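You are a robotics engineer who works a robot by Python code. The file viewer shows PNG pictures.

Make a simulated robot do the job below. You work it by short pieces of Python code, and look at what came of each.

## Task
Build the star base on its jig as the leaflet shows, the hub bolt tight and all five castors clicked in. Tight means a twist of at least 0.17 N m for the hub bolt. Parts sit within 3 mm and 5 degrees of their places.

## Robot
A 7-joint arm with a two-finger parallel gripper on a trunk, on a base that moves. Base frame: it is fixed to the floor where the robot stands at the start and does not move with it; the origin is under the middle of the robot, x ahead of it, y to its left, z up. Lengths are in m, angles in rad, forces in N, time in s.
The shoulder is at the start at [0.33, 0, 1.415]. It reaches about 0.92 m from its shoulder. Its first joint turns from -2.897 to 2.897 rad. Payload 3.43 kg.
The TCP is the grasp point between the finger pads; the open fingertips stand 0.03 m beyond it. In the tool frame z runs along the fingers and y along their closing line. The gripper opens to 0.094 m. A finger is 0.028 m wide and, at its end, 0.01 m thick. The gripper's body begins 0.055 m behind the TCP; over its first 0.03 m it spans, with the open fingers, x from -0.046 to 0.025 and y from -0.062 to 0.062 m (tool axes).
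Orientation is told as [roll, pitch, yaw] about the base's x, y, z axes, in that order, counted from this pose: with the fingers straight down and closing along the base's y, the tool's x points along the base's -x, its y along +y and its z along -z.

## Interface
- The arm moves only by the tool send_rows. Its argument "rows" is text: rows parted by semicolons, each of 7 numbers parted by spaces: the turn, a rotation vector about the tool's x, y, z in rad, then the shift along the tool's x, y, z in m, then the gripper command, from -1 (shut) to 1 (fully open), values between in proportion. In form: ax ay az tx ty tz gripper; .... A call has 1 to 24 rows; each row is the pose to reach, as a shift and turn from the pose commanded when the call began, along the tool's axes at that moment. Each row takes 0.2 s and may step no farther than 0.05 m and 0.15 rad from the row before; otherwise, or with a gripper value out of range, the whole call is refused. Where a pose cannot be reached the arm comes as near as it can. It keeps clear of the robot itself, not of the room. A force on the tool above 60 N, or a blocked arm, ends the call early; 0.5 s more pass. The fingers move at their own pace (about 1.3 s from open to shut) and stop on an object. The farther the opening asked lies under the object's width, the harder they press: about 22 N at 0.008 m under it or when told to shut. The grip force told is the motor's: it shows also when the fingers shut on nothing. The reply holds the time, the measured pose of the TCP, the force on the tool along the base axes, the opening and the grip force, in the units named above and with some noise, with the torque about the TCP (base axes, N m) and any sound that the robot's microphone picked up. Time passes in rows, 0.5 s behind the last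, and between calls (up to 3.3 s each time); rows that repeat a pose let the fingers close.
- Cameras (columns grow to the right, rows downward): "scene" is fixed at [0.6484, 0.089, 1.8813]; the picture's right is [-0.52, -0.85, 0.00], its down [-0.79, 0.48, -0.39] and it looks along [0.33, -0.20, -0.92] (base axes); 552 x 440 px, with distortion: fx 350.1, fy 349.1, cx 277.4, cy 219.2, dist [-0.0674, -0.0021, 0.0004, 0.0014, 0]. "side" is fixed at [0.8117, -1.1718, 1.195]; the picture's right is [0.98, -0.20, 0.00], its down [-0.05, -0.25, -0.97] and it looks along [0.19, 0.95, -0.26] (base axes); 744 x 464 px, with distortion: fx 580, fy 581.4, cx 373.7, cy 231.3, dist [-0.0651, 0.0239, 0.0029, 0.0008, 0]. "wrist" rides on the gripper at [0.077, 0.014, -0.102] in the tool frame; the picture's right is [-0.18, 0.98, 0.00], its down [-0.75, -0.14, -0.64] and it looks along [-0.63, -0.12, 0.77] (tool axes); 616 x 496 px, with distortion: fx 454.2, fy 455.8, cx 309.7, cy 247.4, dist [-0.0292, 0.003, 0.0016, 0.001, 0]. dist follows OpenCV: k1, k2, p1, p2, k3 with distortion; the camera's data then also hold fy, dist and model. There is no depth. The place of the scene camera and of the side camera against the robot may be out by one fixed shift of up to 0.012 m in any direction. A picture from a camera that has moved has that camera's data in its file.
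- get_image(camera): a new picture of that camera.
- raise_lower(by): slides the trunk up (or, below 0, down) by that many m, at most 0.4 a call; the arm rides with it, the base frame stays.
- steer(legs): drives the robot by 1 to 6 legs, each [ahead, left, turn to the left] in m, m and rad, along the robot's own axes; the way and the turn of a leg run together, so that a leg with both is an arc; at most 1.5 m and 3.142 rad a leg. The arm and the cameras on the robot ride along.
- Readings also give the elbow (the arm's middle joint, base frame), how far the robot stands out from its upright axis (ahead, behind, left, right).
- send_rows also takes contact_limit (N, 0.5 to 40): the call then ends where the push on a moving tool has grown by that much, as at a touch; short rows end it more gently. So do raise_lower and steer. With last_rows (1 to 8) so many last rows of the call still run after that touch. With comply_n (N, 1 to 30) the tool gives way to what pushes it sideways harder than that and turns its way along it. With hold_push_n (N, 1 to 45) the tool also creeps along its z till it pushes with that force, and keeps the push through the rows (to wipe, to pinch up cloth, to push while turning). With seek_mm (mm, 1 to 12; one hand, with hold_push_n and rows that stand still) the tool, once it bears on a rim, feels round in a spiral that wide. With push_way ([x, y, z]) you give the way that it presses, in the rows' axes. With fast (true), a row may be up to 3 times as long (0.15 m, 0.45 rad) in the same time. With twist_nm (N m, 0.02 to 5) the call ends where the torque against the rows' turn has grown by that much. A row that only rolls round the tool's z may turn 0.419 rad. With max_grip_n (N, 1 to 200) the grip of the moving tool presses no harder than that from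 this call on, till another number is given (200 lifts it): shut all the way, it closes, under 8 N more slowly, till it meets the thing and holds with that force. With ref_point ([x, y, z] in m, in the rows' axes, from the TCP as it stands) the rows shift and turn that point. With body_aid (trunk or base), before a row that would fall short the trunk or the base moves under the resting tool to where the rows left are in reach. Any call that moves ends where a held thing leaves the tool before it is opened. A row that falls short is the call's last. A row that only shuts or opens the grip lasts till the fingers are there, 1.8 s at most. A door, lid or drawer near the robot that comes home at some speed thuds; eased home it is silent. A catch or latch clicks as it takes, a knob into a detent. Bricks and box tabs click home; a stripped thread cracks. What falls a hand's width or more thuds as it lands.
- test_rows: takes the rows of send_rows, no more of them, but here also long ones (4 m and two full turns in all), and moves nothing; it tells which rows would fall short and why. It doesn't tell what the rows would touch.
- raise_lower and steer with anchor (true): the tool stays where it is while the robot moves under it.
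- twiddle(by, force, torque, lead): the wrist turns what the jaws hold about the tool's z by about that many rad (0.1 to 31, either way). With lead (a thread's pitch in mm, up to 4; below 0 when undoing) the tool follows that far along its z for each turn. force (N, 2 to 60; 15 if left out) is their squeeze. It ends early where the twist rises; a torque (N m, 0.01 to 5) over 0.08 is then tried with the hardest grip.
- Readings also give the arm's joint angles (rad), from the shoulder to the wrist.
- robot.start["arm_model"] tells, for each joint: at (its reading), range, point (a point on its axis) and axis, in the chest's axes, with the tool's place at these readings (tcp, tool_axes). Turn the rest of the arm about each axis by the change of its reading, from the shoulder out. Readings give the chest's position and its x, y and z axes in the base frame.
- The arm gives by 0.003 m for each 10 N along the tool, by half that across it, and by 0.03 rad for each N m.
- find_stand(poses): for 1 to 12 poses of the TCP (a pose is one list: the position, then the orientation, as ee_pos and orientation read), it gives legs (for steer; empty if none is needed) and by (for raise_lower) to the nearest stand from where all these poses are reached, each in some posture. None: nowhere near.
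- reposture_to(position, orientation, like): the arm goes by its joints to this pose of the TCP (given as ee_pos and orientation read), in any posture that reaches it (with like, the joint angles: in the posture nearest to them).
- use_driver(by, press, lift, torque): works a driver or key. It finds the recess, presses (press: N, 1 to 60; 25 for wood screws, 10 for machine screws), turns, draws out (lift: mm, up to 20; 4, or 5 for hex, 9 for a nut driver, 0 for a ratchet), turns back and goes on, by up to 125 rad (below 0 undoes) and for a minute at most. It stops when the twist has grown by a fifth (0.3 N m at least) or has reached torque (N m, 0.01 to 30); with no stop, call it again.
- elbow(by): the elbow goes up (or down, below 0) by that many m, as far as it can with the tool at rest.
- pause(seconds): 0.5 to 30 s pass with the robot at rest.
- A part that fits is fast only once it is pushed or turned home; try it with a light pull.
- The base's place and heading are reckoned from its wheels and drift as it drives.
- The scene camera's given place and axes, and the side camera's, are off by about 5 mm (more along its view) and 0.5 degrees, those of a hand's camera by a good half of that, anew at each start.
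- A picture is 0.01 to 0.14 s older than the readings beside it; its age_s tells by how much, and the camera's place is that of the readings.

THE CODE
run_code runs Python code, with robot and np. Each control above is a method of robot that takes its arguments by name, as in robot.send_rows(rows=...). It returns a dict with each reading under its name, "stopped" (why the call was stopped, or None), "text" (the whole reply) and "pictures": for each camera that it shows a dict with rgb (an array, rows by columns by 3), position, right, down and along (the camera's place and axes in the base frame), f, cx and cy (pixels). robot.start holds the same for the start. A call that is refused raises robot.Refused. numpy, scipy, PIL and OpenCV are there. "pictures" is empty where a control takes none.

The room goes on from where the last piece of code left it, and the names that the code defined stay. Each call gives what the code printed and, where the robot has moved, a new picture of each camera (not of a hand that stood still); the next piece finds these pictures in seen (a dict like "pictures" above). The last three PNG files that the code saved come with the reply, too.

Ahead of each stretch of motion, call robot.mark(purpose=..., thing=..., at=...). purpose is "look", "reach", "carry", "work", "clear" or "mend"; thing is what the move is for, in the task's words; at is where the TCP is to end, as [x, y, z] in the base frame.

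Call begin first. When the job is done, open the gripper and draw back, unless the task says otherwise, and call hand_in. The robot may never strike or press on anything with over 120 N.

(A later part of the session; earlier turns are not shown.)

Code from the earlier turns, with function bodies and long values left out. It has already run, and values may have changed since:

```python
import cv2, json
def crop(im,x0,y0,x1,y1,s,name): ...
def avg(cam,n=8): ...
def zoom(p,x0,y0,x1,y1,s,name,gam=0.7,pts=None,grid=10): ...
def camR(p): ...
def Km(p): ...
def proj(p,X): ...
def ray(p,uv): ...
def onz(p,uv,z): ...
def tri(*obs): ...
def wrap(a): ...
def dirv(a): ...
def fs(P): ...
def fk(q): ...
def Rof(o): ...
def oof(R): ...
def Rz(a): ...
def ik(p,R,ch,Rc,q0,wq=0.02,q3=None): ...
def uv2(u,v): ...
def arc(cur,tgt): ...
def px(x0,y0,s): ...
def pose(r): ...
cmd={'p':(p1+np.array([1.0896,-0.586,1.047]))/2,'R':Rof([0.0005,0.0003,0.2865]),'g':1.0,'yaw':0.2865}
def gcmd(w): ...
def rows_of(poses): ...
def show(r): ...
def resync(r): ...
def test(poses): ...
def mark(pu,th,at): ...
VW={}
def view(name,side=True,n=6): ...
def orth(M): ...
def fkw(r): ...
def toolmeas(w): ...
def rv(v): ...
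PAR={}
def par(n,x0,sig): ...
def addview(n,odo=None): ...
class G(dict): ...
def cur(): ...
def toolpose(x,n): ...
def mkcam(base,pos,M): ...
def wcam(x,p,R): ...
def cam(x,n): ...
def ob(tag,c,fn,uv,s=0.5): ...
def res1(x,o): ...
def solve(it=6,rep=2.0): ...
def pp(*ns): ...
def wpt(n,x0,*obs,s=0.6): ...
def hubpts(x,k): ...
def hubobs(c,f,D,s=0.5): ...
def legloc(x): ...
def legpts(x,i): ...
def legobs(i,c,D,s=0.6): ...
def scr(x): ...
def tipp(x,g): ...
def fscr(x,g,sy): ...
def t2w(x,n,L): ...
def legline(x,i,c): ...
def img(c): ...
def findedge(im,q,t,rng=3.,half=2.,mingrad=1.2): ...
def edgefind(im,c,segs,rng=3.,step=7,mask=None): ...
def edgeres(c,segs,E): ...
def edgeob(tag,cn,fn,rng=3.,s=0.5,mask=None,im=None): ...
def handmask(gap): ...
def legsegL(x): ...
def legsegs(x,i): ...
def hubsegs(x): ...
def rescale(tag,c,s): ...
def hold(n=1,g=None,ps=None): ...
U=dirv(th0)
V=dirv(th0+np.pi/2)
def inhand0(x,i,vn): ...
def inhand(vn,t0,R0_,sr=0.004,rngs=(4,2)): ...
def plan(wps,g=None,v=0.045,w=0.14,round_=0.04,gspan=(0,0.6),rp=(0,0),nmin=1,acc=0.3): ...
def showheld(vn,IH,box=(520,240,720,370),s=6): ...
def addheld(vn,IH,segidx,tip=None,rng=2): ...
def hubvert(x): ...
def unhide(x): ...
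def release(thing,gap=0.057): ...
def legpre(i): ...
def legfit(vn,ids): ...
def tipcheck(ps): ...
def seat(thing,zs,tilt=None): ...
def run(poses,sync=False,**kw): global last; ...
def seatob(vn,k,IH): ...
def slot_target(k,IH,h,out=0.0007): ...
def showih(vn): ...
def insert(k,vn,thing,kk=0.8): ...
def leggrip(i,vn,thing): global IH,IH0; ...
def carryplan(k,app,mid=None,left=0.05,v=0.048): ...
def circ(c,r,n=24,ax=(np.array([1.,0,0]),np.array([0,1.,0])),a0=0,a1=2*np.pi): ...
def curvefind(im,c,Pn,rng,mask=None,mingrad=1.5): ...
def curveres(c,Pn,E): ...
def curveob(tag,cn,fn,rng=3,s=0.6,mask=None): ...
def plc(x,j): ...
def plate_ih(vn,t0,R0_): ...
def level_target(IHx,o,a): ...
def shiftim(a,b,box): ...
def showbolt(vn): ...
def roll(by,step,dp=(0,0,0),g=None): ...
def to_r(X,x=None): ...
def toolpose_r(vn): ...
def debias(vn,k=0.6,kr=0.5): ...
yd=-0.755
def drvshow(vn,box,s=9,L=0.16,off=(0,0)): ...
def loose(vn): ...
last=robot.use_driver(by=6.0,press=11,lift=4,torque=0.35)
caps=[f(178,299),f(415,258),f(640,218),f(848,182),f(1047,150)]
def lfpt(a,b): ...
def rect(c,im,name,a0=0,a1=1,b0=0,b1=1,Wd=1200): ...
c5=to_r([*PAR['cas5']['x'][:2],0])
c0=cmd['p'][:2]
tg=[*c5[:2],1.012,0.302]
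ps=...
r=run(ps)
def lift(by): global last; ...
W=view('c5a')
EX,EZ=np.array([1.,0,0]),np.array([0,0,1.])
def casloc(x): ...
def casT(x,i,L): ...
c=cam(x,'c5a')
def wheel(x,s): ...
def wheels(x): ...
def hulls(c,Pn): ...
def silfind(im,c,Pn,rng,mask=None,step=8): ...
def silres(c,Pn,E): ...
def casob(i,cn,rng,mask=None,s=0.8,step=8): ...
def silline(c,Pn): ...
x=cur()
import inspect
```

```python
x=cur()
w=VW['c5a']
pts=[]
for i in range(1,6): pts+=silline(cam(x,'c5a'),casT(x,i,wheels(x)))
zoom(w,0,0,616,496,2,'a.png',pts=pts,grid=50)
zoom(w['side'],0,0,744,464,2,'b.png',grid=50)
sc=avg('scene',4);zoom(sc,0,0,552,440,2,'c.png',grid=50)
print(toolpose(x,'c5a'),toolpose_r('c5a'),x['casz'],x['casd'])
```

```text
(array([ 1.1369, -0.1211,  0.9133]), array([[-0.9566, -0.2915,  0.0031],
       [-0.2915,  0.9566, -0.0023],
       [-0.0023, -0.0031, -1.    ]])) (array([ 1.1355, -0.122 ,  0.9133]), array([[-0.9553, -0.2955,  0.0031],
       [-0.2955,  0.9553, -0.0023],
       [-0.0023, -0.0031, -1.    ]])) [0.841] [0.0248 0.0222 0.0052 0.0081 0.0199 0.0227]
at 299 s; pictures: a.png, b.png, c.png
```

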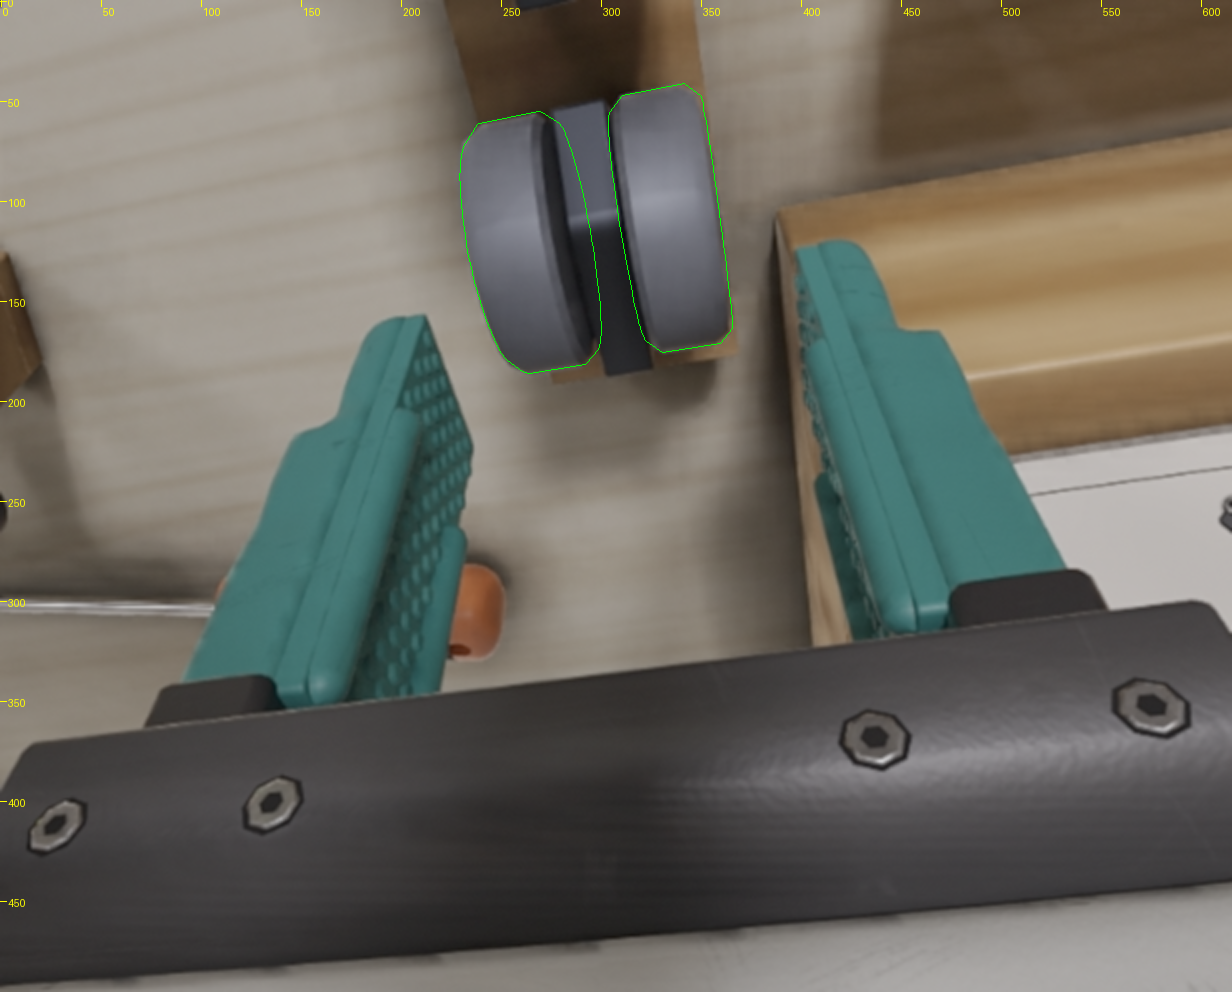

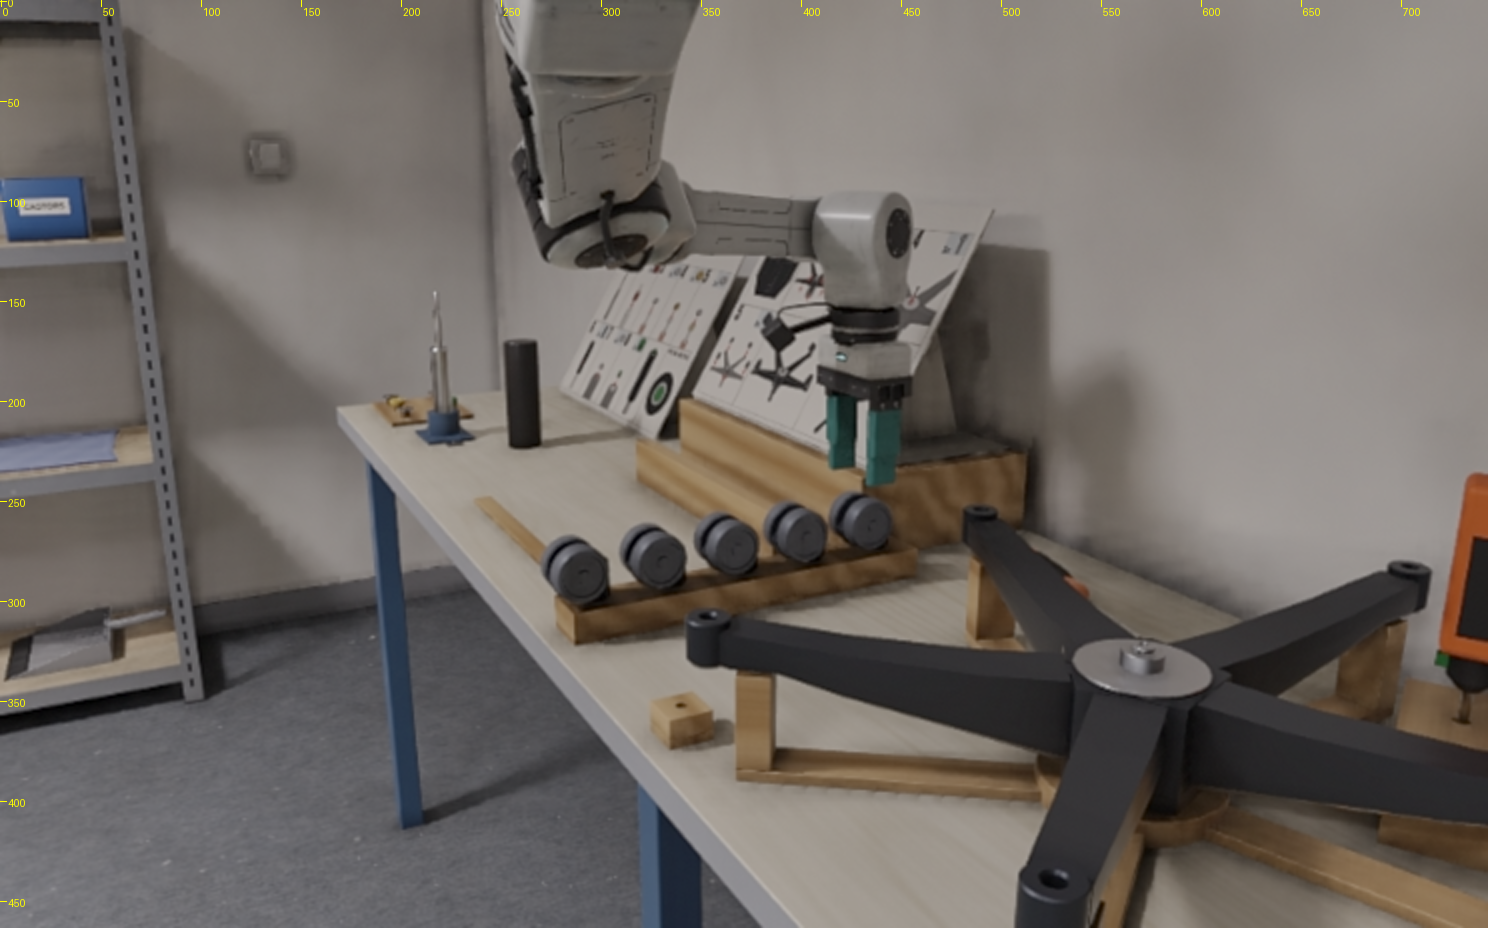

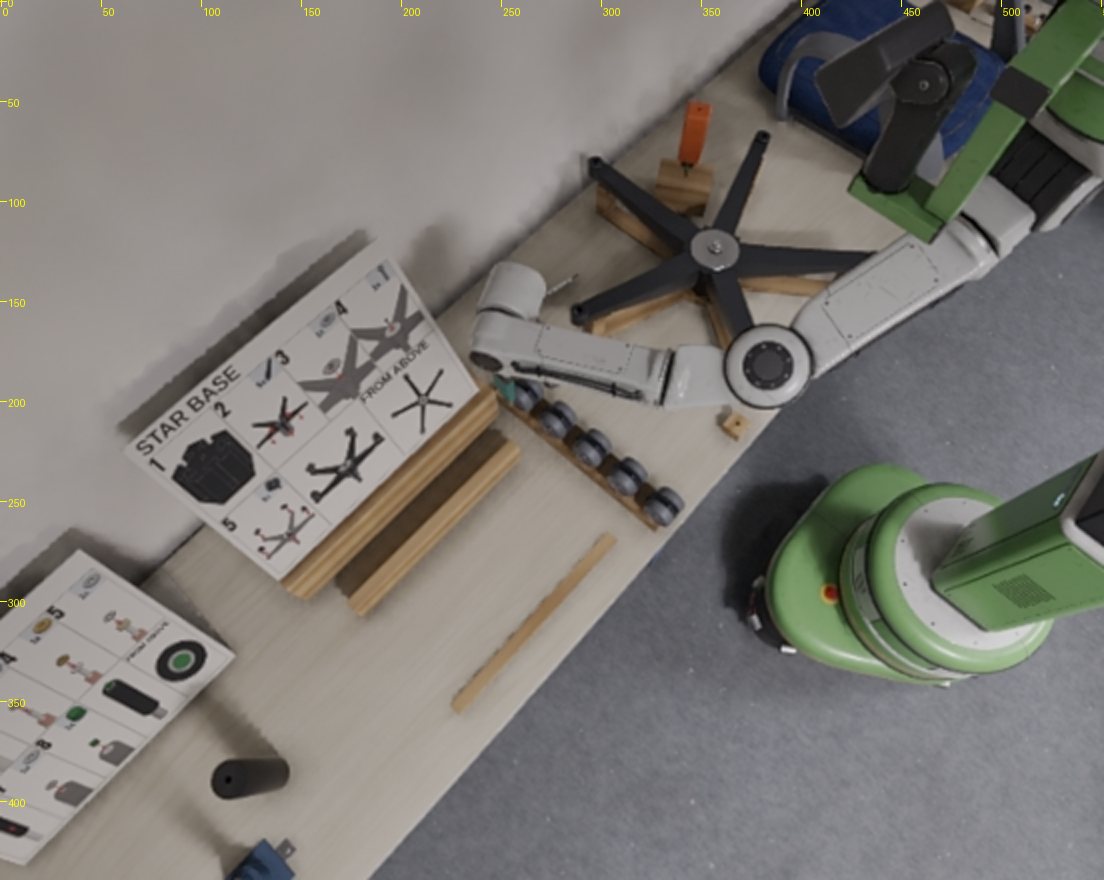

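```python
debias('c5a')
x=cur();l=x['cas5']
P=to_r([l[0],l[1],0.8715]);yw=l[2]-x['odo2'][2]
print(P,yw)
mark('reach','castor',P)
ps=plan([[P[0],P[1],0.897,yw],[*P,yw]],v=0.02,round_=0.01)
run(ps)
view('c5b');addview('c5b','odo2');loose('c5b')
x=cur();zoom(VW['c5b'],0,0,616,496,2,'a.png',pts=silline(cam(x,'c5b'),casT(x,5,wheels(x))),grid=50)
```

```text
[ 1.1344 -0.126   0.8715] 0.2966089125699238
t 300.6 stop None | pos [1.1353, -0.1249, 0.8727] ori [0.002, 0.004, 0.301] F [-0.2, -0.3, 0.3] T [-0.02, 0.01, 0.01] gap 0.0573 grip 0.0
  q [-1.361, 1.073, 1.36, 0.904, -1.051, -1.422, 0.463] elbow [0.8781, -0.3254, 1.1455] chest [0.8702, -0.6568, 1.3168]
  >> joints allow a turn about the tool's z of: [2.443, -3.665]
  err mm [0.9 1.1 1.2] mrad [0.7 4.4 4.4]
at 301 s; pictures: scene, wrist, side, a.png
```

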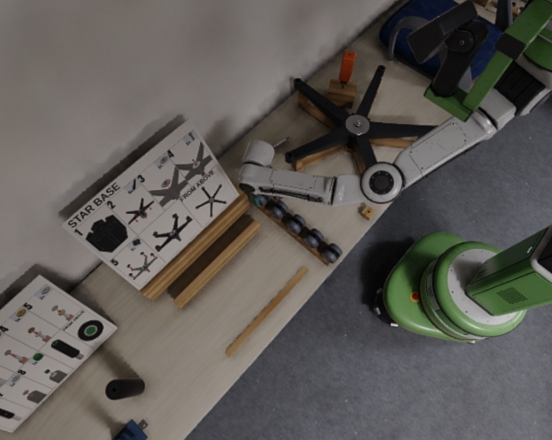

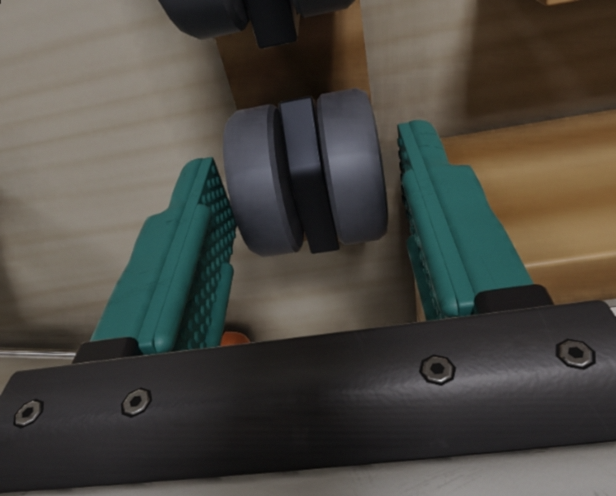

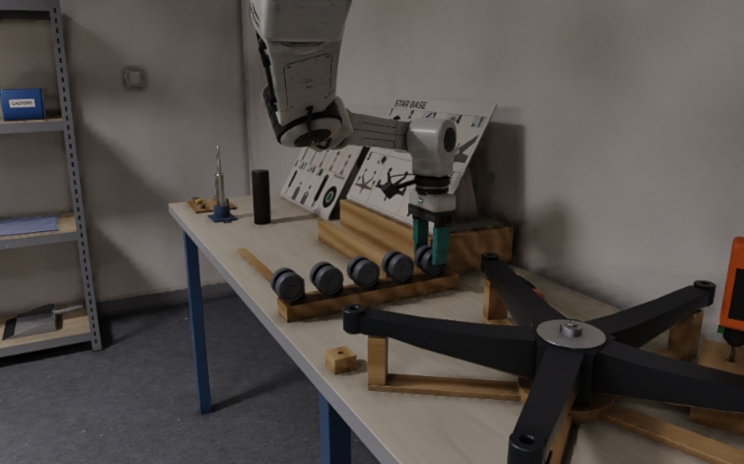

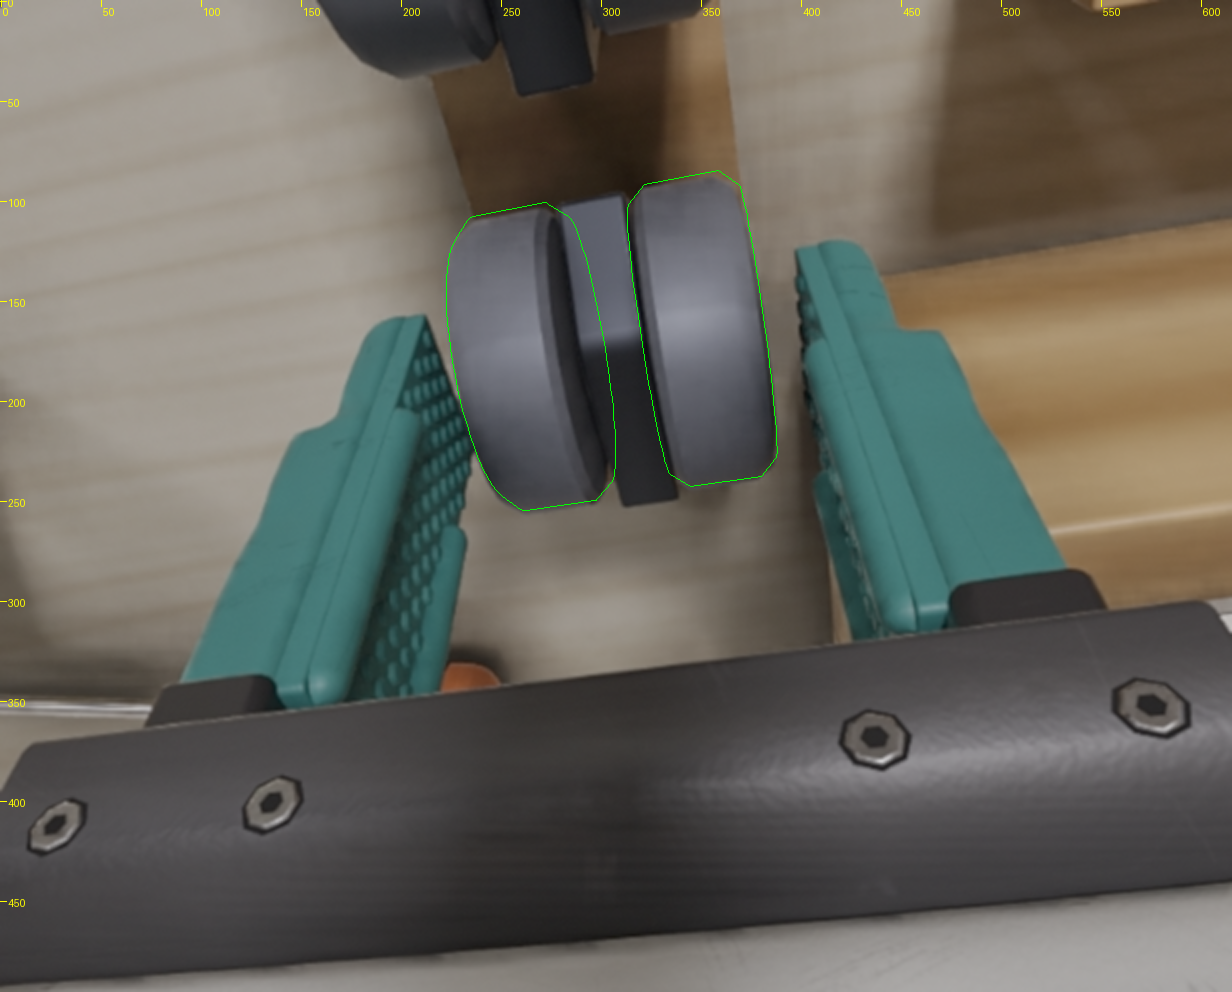

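```python
hm=handmask(0.057)
print(type(hm))
E=casob(5,'c5b',6,None);print(len(E))
solve(3,False)
x=cur();print(x['cas5'],x['casz'],x['casd'])
p,R=toolpose(x,'c5b');print('castor in tool',(casT(x,5,np.zeros(3))-p)@R, p)
print(silres(cam(x,'c5b'),casT(x,5,wheels(x)),E).round(1))
zoom(VW['c5b'],180,60,440,300,4,'a.png',pts=silline(cam(x,'c5b'),casT(x,5,wheels(x)))+[e[3:5] for e in E],grid=20)
zoom(VW['c5b']['side'],370,200,470,300,10,'b.png',pts=silline(cam(x,'side'),casT(x,5,wheels(x)))+silline(cam(x,'side'),casT(x,4,wheels(x))),grid=20)
```

```text
None [ 0.7  0.3 -0.  -0.4 -0.7 -0.8 -0.5  0.1  0.3]
res eleg6@leg6a None [-0.3 -0.2 -0.1 -0.1 -0.1  0.   0.2 -0.1 -0.2  0.  -0.1 -0.2 -0.3 -0.1 -0.3 -0.1 -0.1 -0.2 -0.2 -0.1 -0.2 -0.1 -0.1 -0.6 -0.7 -0.6 -0.9 -0.  -0.1
 -0.2 -0.2 -0.5  0.2  0.2  0.2  0.2  0.3  0.3 -0.   0.1  0.2  0.1  0.1  0.2  1.   1.4  0.2  0.3  0.2  0.1  0.2  0.3  0.3  0.2  0.1  0.2 -0.4 -0.6
 -0.4 -0.2 -0.3 -0.1  0.  -0.2 -0.5 -0.5]
res eleg2@leg6a None [ 0.3  0.3  1.6  0.4  0.3  0.2  0.1  0.2  2.2  0.2  0.2  0.2  1.   0.9 -0.1 -0.3 -0.1 -0.2 -0.2 -0.3 -0.3  1.   0.8  0.8  0.4  0.3  0.1 -0.2  0.
 -0.1 -0.5 -0.3 -0.3]
res held_leg6d@side None [-0.3  0.  -0.1 -0.1  0.   0.  -0.3 -0.2 -0.2 -0.1 -0.1 -0.2 -0.1  0.4 -0.1]
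res heldtip_leg6d side [0.1 0.1]
res fscr_leg6d side [0.1 0.1 0.2 0. ]
res ehub@side None [ 0.2  0.1 -0.2  0.1 -0.4  0.   0.1  0.   0.  -0.1 -0.1 -0.1 -0.1 -0.1  0.2  0.   0.1  0.  -0.1 -0.  -0.2 -0.1 -0.1 -0.1 -0.1 -0.1 -0.2 -0. ]
res ehubv@side None [ 0.2 -0.2 -0.2 -0.  -0.1 -0.  -0.1 -0.1 -0.1 -0.2  0.  -0.4 -0.2 -0.1 -0.2 -0.   0.2  0.2 -0.1 -0.1 -0.   0.1  0.1  0.3]
res drvhole scene [0.4 0.3]
res drvhole side [0.2 0.1]
res drvhole leg6d [ 0.5 -0.2]
res eleg7@leg7a None [-0.1 -0.2 -0.2 -0.1  0.  -0.1  0.  -0.2 -0.2 -0.   0.6 -0.2 -0.3 -0.   0.1  0.1 -0.1 -0.1  0.1 -0.  -0.1 -0.  -0.  -0.1 -0.3 -0.5 -0.7  0.   0.
  0.   0.  -0.1  0.2  0.   0.1  0.   0.1  0.  -0.   0.1  0.1  0.1  0.1  1.5  0.4  0.1  0.2  0.2  0.1  0.2  0.1  0.1  0.  -0.1 -0.1 -0.1  0.   0.
 -0.1  0.1  0.1  0.  -0.1 -0.1 -0.3]
res eleg3@leg7a None [-0.2 -0.2  0.1  0.1  0.   0.1  0.   0.  -0.2  0.3  0.2 -0.2 -0.1 -0.1 -0.1 -0.3 -0.1 -0.1  0.  -0.1 -0.  -0.  -0.  -0.  -0.   0.1  0.  -0.2 -0.3
  0.2  0.1  0.1 -0.2 -0.3 -0.3 -0.4 -0.2  0.5  0.4]
res held_leg7c@side None [-0.1 -0.  -0.1 -0.  -0.   0.  -0.2 -0.2  0.1  0.2 -1.   0.4]
res heldtip_leg7c side [ 0.1 -0. ]
res scr_leg7c side [ 0.1  0.1  0.2  0.   0.1  0.4 -0.   0.4]
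res seatleg7d None [-0. -0. -0.]
res seatleg6f None [-0.  0. -0.]
res eleg3@leg3a None [-0.1 -0.2 -0.2 -0.  -0.2  0.1  0.1  0.1 -0.1 -0.  -0.3 -0.1 -0.1 -0.  -0.  -0.1 -0.  -0.  -0.1 -0.   0.  -0.1 -0.5 -0.6 -0.5 -0.  -0.1  0.  -0.1
 -0.  -0.3  0.1  0.   0.3  0.3  0.1 -0.1  0.1  0.   0.1  0.2  0.2  0.3  1.   1.5  0.1  0.1  0.   0.   0.1  0.2  0.2  0.1 -0.  -0.1 -0.2 -0.1 -0.1
 -0.1  0.   0.   0.1 -0.  -0.  -0.3]
res eleg4@leg3a None [ 0.1  0.  -0.1  0.1  0.1  0.1 -0.1 -0.  -0.1  0.2  0.3 -0.1 -0.4  0.1  0.  -0.3 -0.1 -0.1  0.  -0.1  0.   0.  -0.1  0.1 -0.1  0.  -0.  -0.2 -0.2
 -0.6  0.2  0.  -0.1 -0.1 -0.3  0.6 -0.5 -0.2  0.2  0.5]
res held_leg3c@side None [-0.2  0.3  0.2 -0.2 -0.2 -0.3 -0.4 -0.5 -0.7 -0.9  0.8  1.2  1.   0.6 -0.5 -0.5]
res fscr_leg3c side [-0. -0. -0. -0.]
res drvhole leg3c [ 0.4 -0.8]
res seatleg3d None [0. 0. 0.]
res eleg4@leg4a None [-0.2  0.  -0.1 -0.2 -0.1  0.   0.1 -0.  -0.2  0.   1.2 -0.3 -0.2 -0.   0.1 -0.  -0.   0.1  0.1 -0.  -0.  -0.  -0.1 -0.4 -0.3 -0.4 -0.2 -0.1 -0.1
 -0.  -0.1 -0.4  0.  -0.   0.1 -0.  -0.  -0.1  0.1  0.1  0.1  1.   1.4  0.2  0.1  0.1  0.3  0.2  0.2  0.1  0.   0.   0.   0.  -0.2  0.   0.   0.
  0.2  0.2 -0.1 -0.1 -0.2]
res eleg5@leg4a None [-0.  -0.1 -0.1  0.2  0.1  0.1 -0.3 -0.2 -0.2  0.1  0.2 -0.2 -0.1  0.  -0.3 -0.3  0.3  0.2  0.1  0.3 -0.  -0.1 -0.1  0.  -0.  -0.1 -0.  -0.1 -0.2
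 -0.3  0.  -0.  -0.1 -0.3 -0.4 -0.5 -0.5 -0.3  0.   0.5]
res held_leg4c@side None [0.1 0.2 0.1 0.2]
res heldtip_leg4c side [ 0.4 -0. ]
res seatleg4d None [-0.  0.  0.]
res eleg5@leg5a None [-0.3 -0.2 -0.2 -0.2 -0.2 -0.  -0.  -0.  -0.1 -0.2  0.9 -0.3 -0.4  0.   0.   0.1  0.  -0.1  0.1  0.  -0.1  0.   0.1 -0.3 -0.3 -0.4  0.4 -0.1  0.1
 -0.4  0.  -0.2  0.   0.   0.  -0.1 -0.  -0.  -0.   0.1  0.  -0.2 -0.1  0.1  0.1  0.1  0.2 -0.   0.1  0.1  0.  -0.2 -0.1  0.1  0.   0.1  0.2  0.1
  0.2  0.3  0.1  0.1 -0. ]
res held_leg5c@side None [-0.  -0.   0.   0.1  0.   0.1  0.   0.3  0.2  0.4 -0.4 -0.3 -0.2]
res fscr_leg5c side [ 0.1  0.1 -0.1  0.1]
res seatleg5d None [-0. -0.  0.]
res plate pl_a [-0.5 -0.1]
res plate leg1e [-0.5 -0.6]
res bolt pl_a [ 0.2 -0.1]
res plc0@pl_a None [-0.8 -0.8 -0.3  0.1 -0.   0.6  0.6  0.6 -0.1 -0.5 -0.3  0.   0.5 -0.4 -0.3 -0.5 -0.3  0.5  0.9  0.7  0.2 -0.1 -0. ]
res plc1@pl_a None [-0.1 -0.4 -0.4 -0.3 -0.3 -0.5 -0.1  0.  -0.4 -0.7 -0.8  0.1  0.4]
res plc2@pl_a None [ 1.   1.  -0.7 -0.5 -0.  -0.1 -0.1 -0.2 -0.3 -0.3  0.2  0.1  0.2 -0.1  0.2  0.1 -0.  -0.2 -0.6  0.9 -0.2 -0.5]
res plc0@leg1a None [ 0.  -0.2 -0.2 -0.1  0.3  0.5  0.2 -0.1 -0.8  1.2  1.3 -0.7 -0.9 -0.8 -0.7 -0.3  0.2  0.5  0.2  0.1  0.2  0.2  0.1]
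res plc1@leg1a None [ 0.8  0.7 -0.2 -0.1  0.1  0.1 -0.2 -0.2 -0.1 -0.2 -0.2  0.7  1. ]
res plc2@leg1a None [ 0.2  0.2  0.   0.1 -0.2  0.1  0.1  0.2  0.1  0.1  0.   0.   0.2  0.2 -0.1]
res plc0@leg1e None [-0.2 -0.5 -0.8 -0.6  0.7  0.6  0.8  0.5  1.5 -0.8 -0.4 -0.1  0.   0.2  0.6 -0.   0.1  0.  -0.1 -0.1]
res plc1@leg1e None [ 0.5  0.  -0.2 -0.   0.5 -0.1 -0.1 -0.1  0.6  0.4 -0.4  0.5  0.7]
res plc2@leg1e None [-0.1 -0.5 -0.9  0.   0.2  0.2  0.2  0.1 -0.2]
res hub pl_c [-0.  -0.2  0.2 -0.8  0.   0.1 -0.4  0.1  0.2 -0.1  0.2 -0.  -0.5  0.5 -0.3  0.8]
res hub pl_d [-0.4  0.9  0.  -0.4  0.  -0.3 -0.1  0.5  0.3 -0.5  0.2  0.3]
res hub pl_e [-0.5  0.9  0.2 -0.4  0.5 -0.3 -0.4  0.5 -0.1 -0.4 -0.3 -0.1]
res hub pl_f [-0.2  0.5  0.2 -0.5  0.4 -0.2 -0.   0.7  0.  -0.4 -0.2 -0.3  0.2 -0.3]
res bolt bo_a [-0.1 -0. ]
res blk1 dr_a [-0.2 -0.4]
res blk1 dr_b [-0.1 -0.2]
res blk1 leg6d [0.  0.1]
res blk1 leg3c [0.2 0.5]
res blk2 dr_a [-0.1 -0.1]
res blk2 dr_b [0.1 0.1]
res blk3 dr_a [ 0.1 -0.2]
res blk3 dr_b [ 0.1 -0.2]
res blk4 dr_a [-0.2  0.5]
res blk4 dr_b [0.1 0.6]
res blkz None [-0.  0.  0. -0.]
res drvtop dr_a [-0.   0.1]
res drvtop dr_b [ 0.2 -0. ]
res drvtop scene [0.1 0. ]
res drvv None [ 0. -0.]
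res hC dr_b [ 0.1 -0.1]
res hC dr_a [-0.1  0. ]
res hC side [ 0.2 -0.1]
res drvtop dr_c [-0.1 -0. ]
res blk3 dr_c [-0.2  0.3]
res blk4 dr_c [ 0.  -0.7]
res dtip tool [0.1 0.2]
res dtip_e side [ 0.2 -0.1]
res drvhole dr_e [-0.1  0.2]
res bolth dr_f [-0.  -0.2]
res bolth side [ 0.3 -0.1]
res bolth bo_g [-0.1 -0. ]
res bolth bo_l [0.1 0. ]
res bolthub None [ 0. -0.]
res dtip_f side [-0.5  0.1]
res drvhole dr_i [-0.1  0.1]
res dtip_i side [-0.2  0.1]
res cap1 side [0.1 0.5]
res cap2 side [0.5 0.4]
res cap3 side [0.2 0.2]
res cap4 side [0.2 0.1]
res cap5 side [0.2 0.1]
res cap2 leg6c [-3.6  1.3]
res cap2 leg1c [-1.7  0.7]
res cap2 leg1a [-0.4 -0.3]
res sil5@c5a None [-0.4 -0.7 -0.7 -0.2  0.3  0.7  0.1 -0.1 -0.2 -0.1 -0.1 -0.  -0.   0.2  0.2 -0.5 -0.2  0.7  0.1  1.  -0.4 -0.4 -0.4 -0.4 -0.1 -0.1 -0.3 -0.6  1.1
  0.9  0.6  0.3  0.2  0.3 -0.2 -0.4  1.7  1.5 -2.5 -2.6  0.7  0.2  0.6  0.9 -0.1  0.7]
res sil2@leg1e None [-0.2  0.2  0.1 -0.4 -0.6  0.3 -0.  -0.1 -0.3 -0.3 -0.2 -0.3 -0.  -0.4 -0.6 -0.5  0.2  1.   0.1 -0.7  0.   0.3  0.6  0.3 -0.   0.5  0.6  0.3  0.4
  0.7  0.6  0.4 -0.1 -0.2 -1.5 -1.  -0.9 -0.7 -0.6 -0.4 -0.7 -0.9 -0.5]
res sil2@leg1a None [ 0.1 -0.2 -0.3 -0.6 -0.6 -0.6 -0.4 -0.4 -0.3 -0.9  0.4  0.4 -2.1  0.4  1.1  0.2  0.4  0.1  0.8 -0.7 -0.2  0.3  0.3  0.1  0.3]
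res sil2@leg6c None [-0.   0.4  1.9  1.6 -0.8  0.4  0.7  0.2  0.1  0.4  0.3  0.9  1.9  1.2 -2.1 -1.9 -1.6 -1.7]
res sil1@leg1a None [ 0.2 -0.5  0.  -0.4  0.2 -0.  -0.1  0.   0.  -0.2 -0.1  0.2  0.3  0.4  0.7 -0.2  0.2  0.1 -0.1 -0.3 -0.3 -0.1 -0. ]
res sil5@c5b None [-0.2 -0.2  0.   0.  -0.3 -0.1  0.4 -0.6 -0.9 -1.3  1.5 -0.1  0.9  1.9  3.4 -0.7 -0.5 -0.3 -0.3 -0.3  0.3  0.7 -1.  -0.1 -0.3 -0.1  0.1 -0.6 -1.2
 -0.  -0.7 -0.5  3.2  0.4 -2.3  0.1  0.3  0.4  0.5  0.1 -2.   1.1 -0.3 -0.2  0.3  0.4  0.4 -2.1  0.7 -2.   0.8  0.7  0.7  0.8  0.7  0.7  0.4 -0.3]
[ 1.1359 -0.1253  0.2923] [0.8412] [0.0248 0.0221 0.0051 0.008  0.0199 0.0228]
castor in tool [-0.0003 -0.0005  0.0314] [ 1.1357 -0.1249  0.8726]
[-0.2 -0.2  0.   0.  -0.3 -0.1  0.4 -0.6 -0.9 -1.3  1.5 -0.1  0.9  1.9  3.4 -0.7 -0.5 -0.3 -0.3 -0.3  0.3  0.7 -1.  -0.1 -0.3 -0.1  0.1 -0.6 -1.2
 -0.  -0.7 -0.5  3.2  0.4 -2.3  0.1  0.3  0.4  0.5  0.1 -2.   1.1 -0.3 -0.2  0.3  0.4  0.4 -2.1  0.7 -2.   0.8  0.7  0.7  0.8  0.7  0.7  0.4 -0.3]
at 301 s; pictures: a.png, b.png
```

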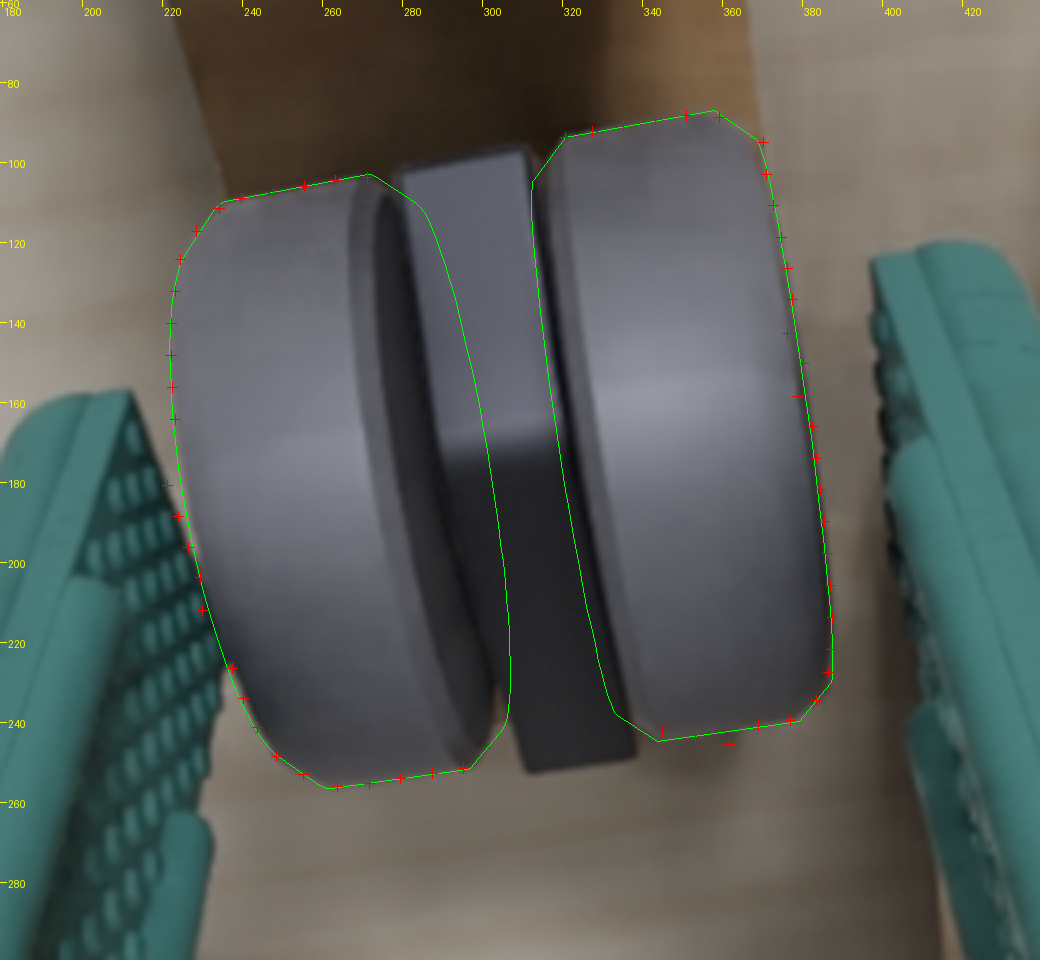

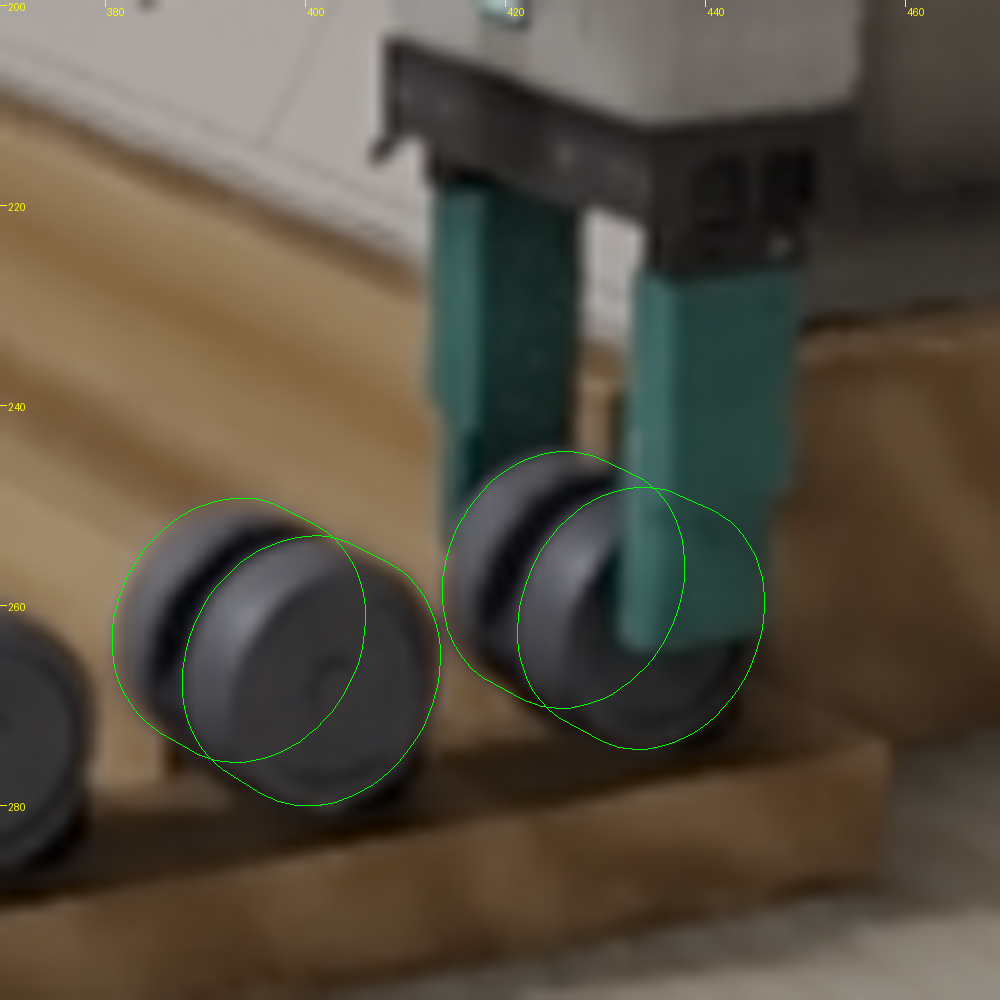

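```python
mark('reach','castor',cmd['p'])
run(hold(1,-1))
view('c5c');addview('c5c','odo2');loose('c5c')
```

```text
t 301.9 stop None | pos [1.1353, -0.1248, 0.8722] ori [0.002, 0.004, 0.301] F [-0.3, -0.2, 0.0] T [0.02, -0.03, -0.01] gap 0.0461 grip 21.6
  q [-1.361, 1.073, 1.358, 0.902, -1.049, -1.422, 0.463] elbow [0.8781, -0.3254, 1.1455] chest [0.8703, -0.6568, 1.3168]
  >> mean force: [0.16, 0.34, -0.22]
  >> joints allow a turn about the tool's z of: [2.443, -3.665]
  err mm [0.9 1.2 0.7] mrad [0.7 4.4 4.4]
at 302 s; pictures: scene, wrist, side
```

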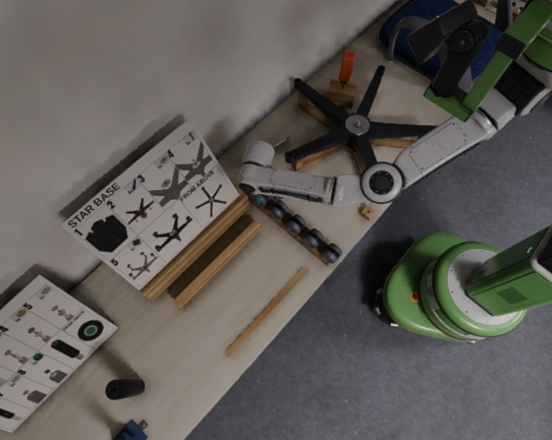

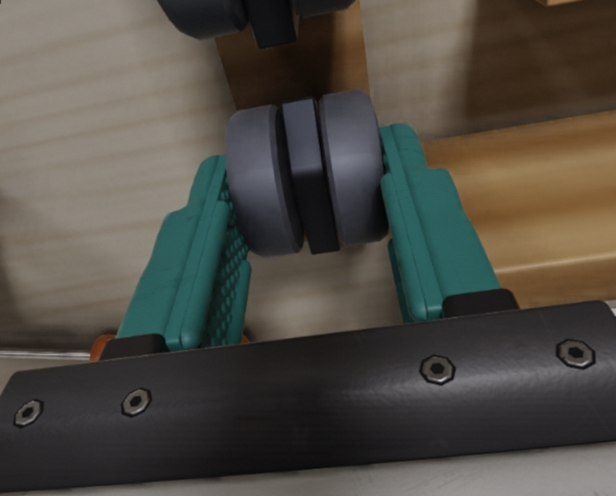

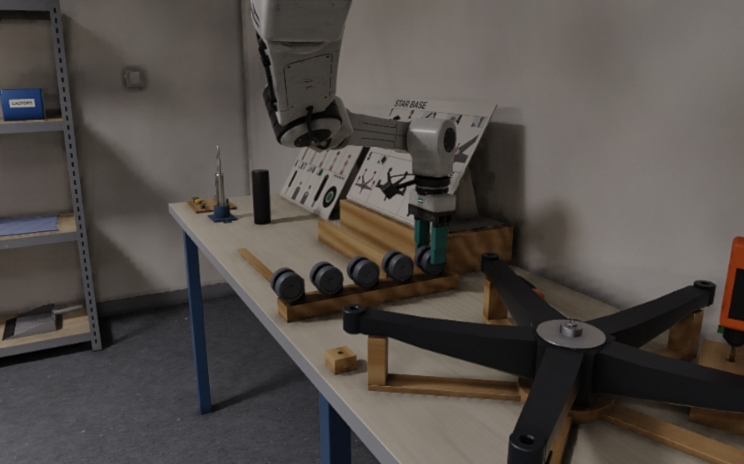

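```python
x=cur()
sc=avg('scene',4);sd=VW['c5c']['side']
cs=cam(x,'scene');cd=cam(x,'side')
def uvp(X): return np.array([X[:2]@U[:2],X[:2]@V[:2],X[2]])
for u_ in (1.30,):
    L=np.array([[*uv2(u_,v_)[:2],0.78] for v_ in np.linspace(-1.3,0.8,40)])
    Lf=[np.array([[*uv2(uu,v_)[:2],0.0] for v_ in np.linspace(-3,3,60)]) for uu in (1.30,1.4,1.5)]
zoom(sc,0,0,552,440,2,'a.png',pts=[proj(cs,L)],grid=50)
zoom(sd,0,0,744,464,2,'b.png',pts=[proj(cd,L)]+[proj(cd,l[25:]) for l in Lf],grid=50)
print(uvp(np.array([1.4671,-0.4663,0.89])))
print([k for k in VW])
zoom(VW['dr_b'],0,0,616,496,2,'c.png',pts=[proj(cam(x,'dr_b'),L[:15])],grid=50)
```

```text
[ 1.2638 -0.879   0.89  ]
['hub0', 'leg1a', 'start', 'leg1b', 'leg1c', 'leg1d', 'leg1e', 'leg6a', 'leg6b', 'leg6c', 'leg6d', 'leg6e', 'leg6f', 'leg7a', 'leg7b', 'leg7c', 'leg7d', 'leg3a', 'leg3b', 'leg3c', 'leg3d', 'leg4a', 'leg4b', 'leg4c', 'leg4d', 'leg5a', 'leg5b', 'leg5c', 'leg5d', 'pl_a', 'pl_b', 'pl_c', 'pl_d', 'pl_e', 'pl_f', 'bo_a', 'bo_b', 'bo_c', 'bo_d', 'bo_e', 'bo_f', 'bo_g', 'bo_h', 'bo_i', 'bo_j', 'bo_k', 'bo_l', 'dr_a', 'dr_b', 'dr_c', 'dr_d', 'dr_e', 'dr_f', 'dr_g', 'dr_h', 'dr_i', 'dr_j', 'c5a', 'c5b', 'c5c']
at 302 s; pictures: a.png, b.png, c.png
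```

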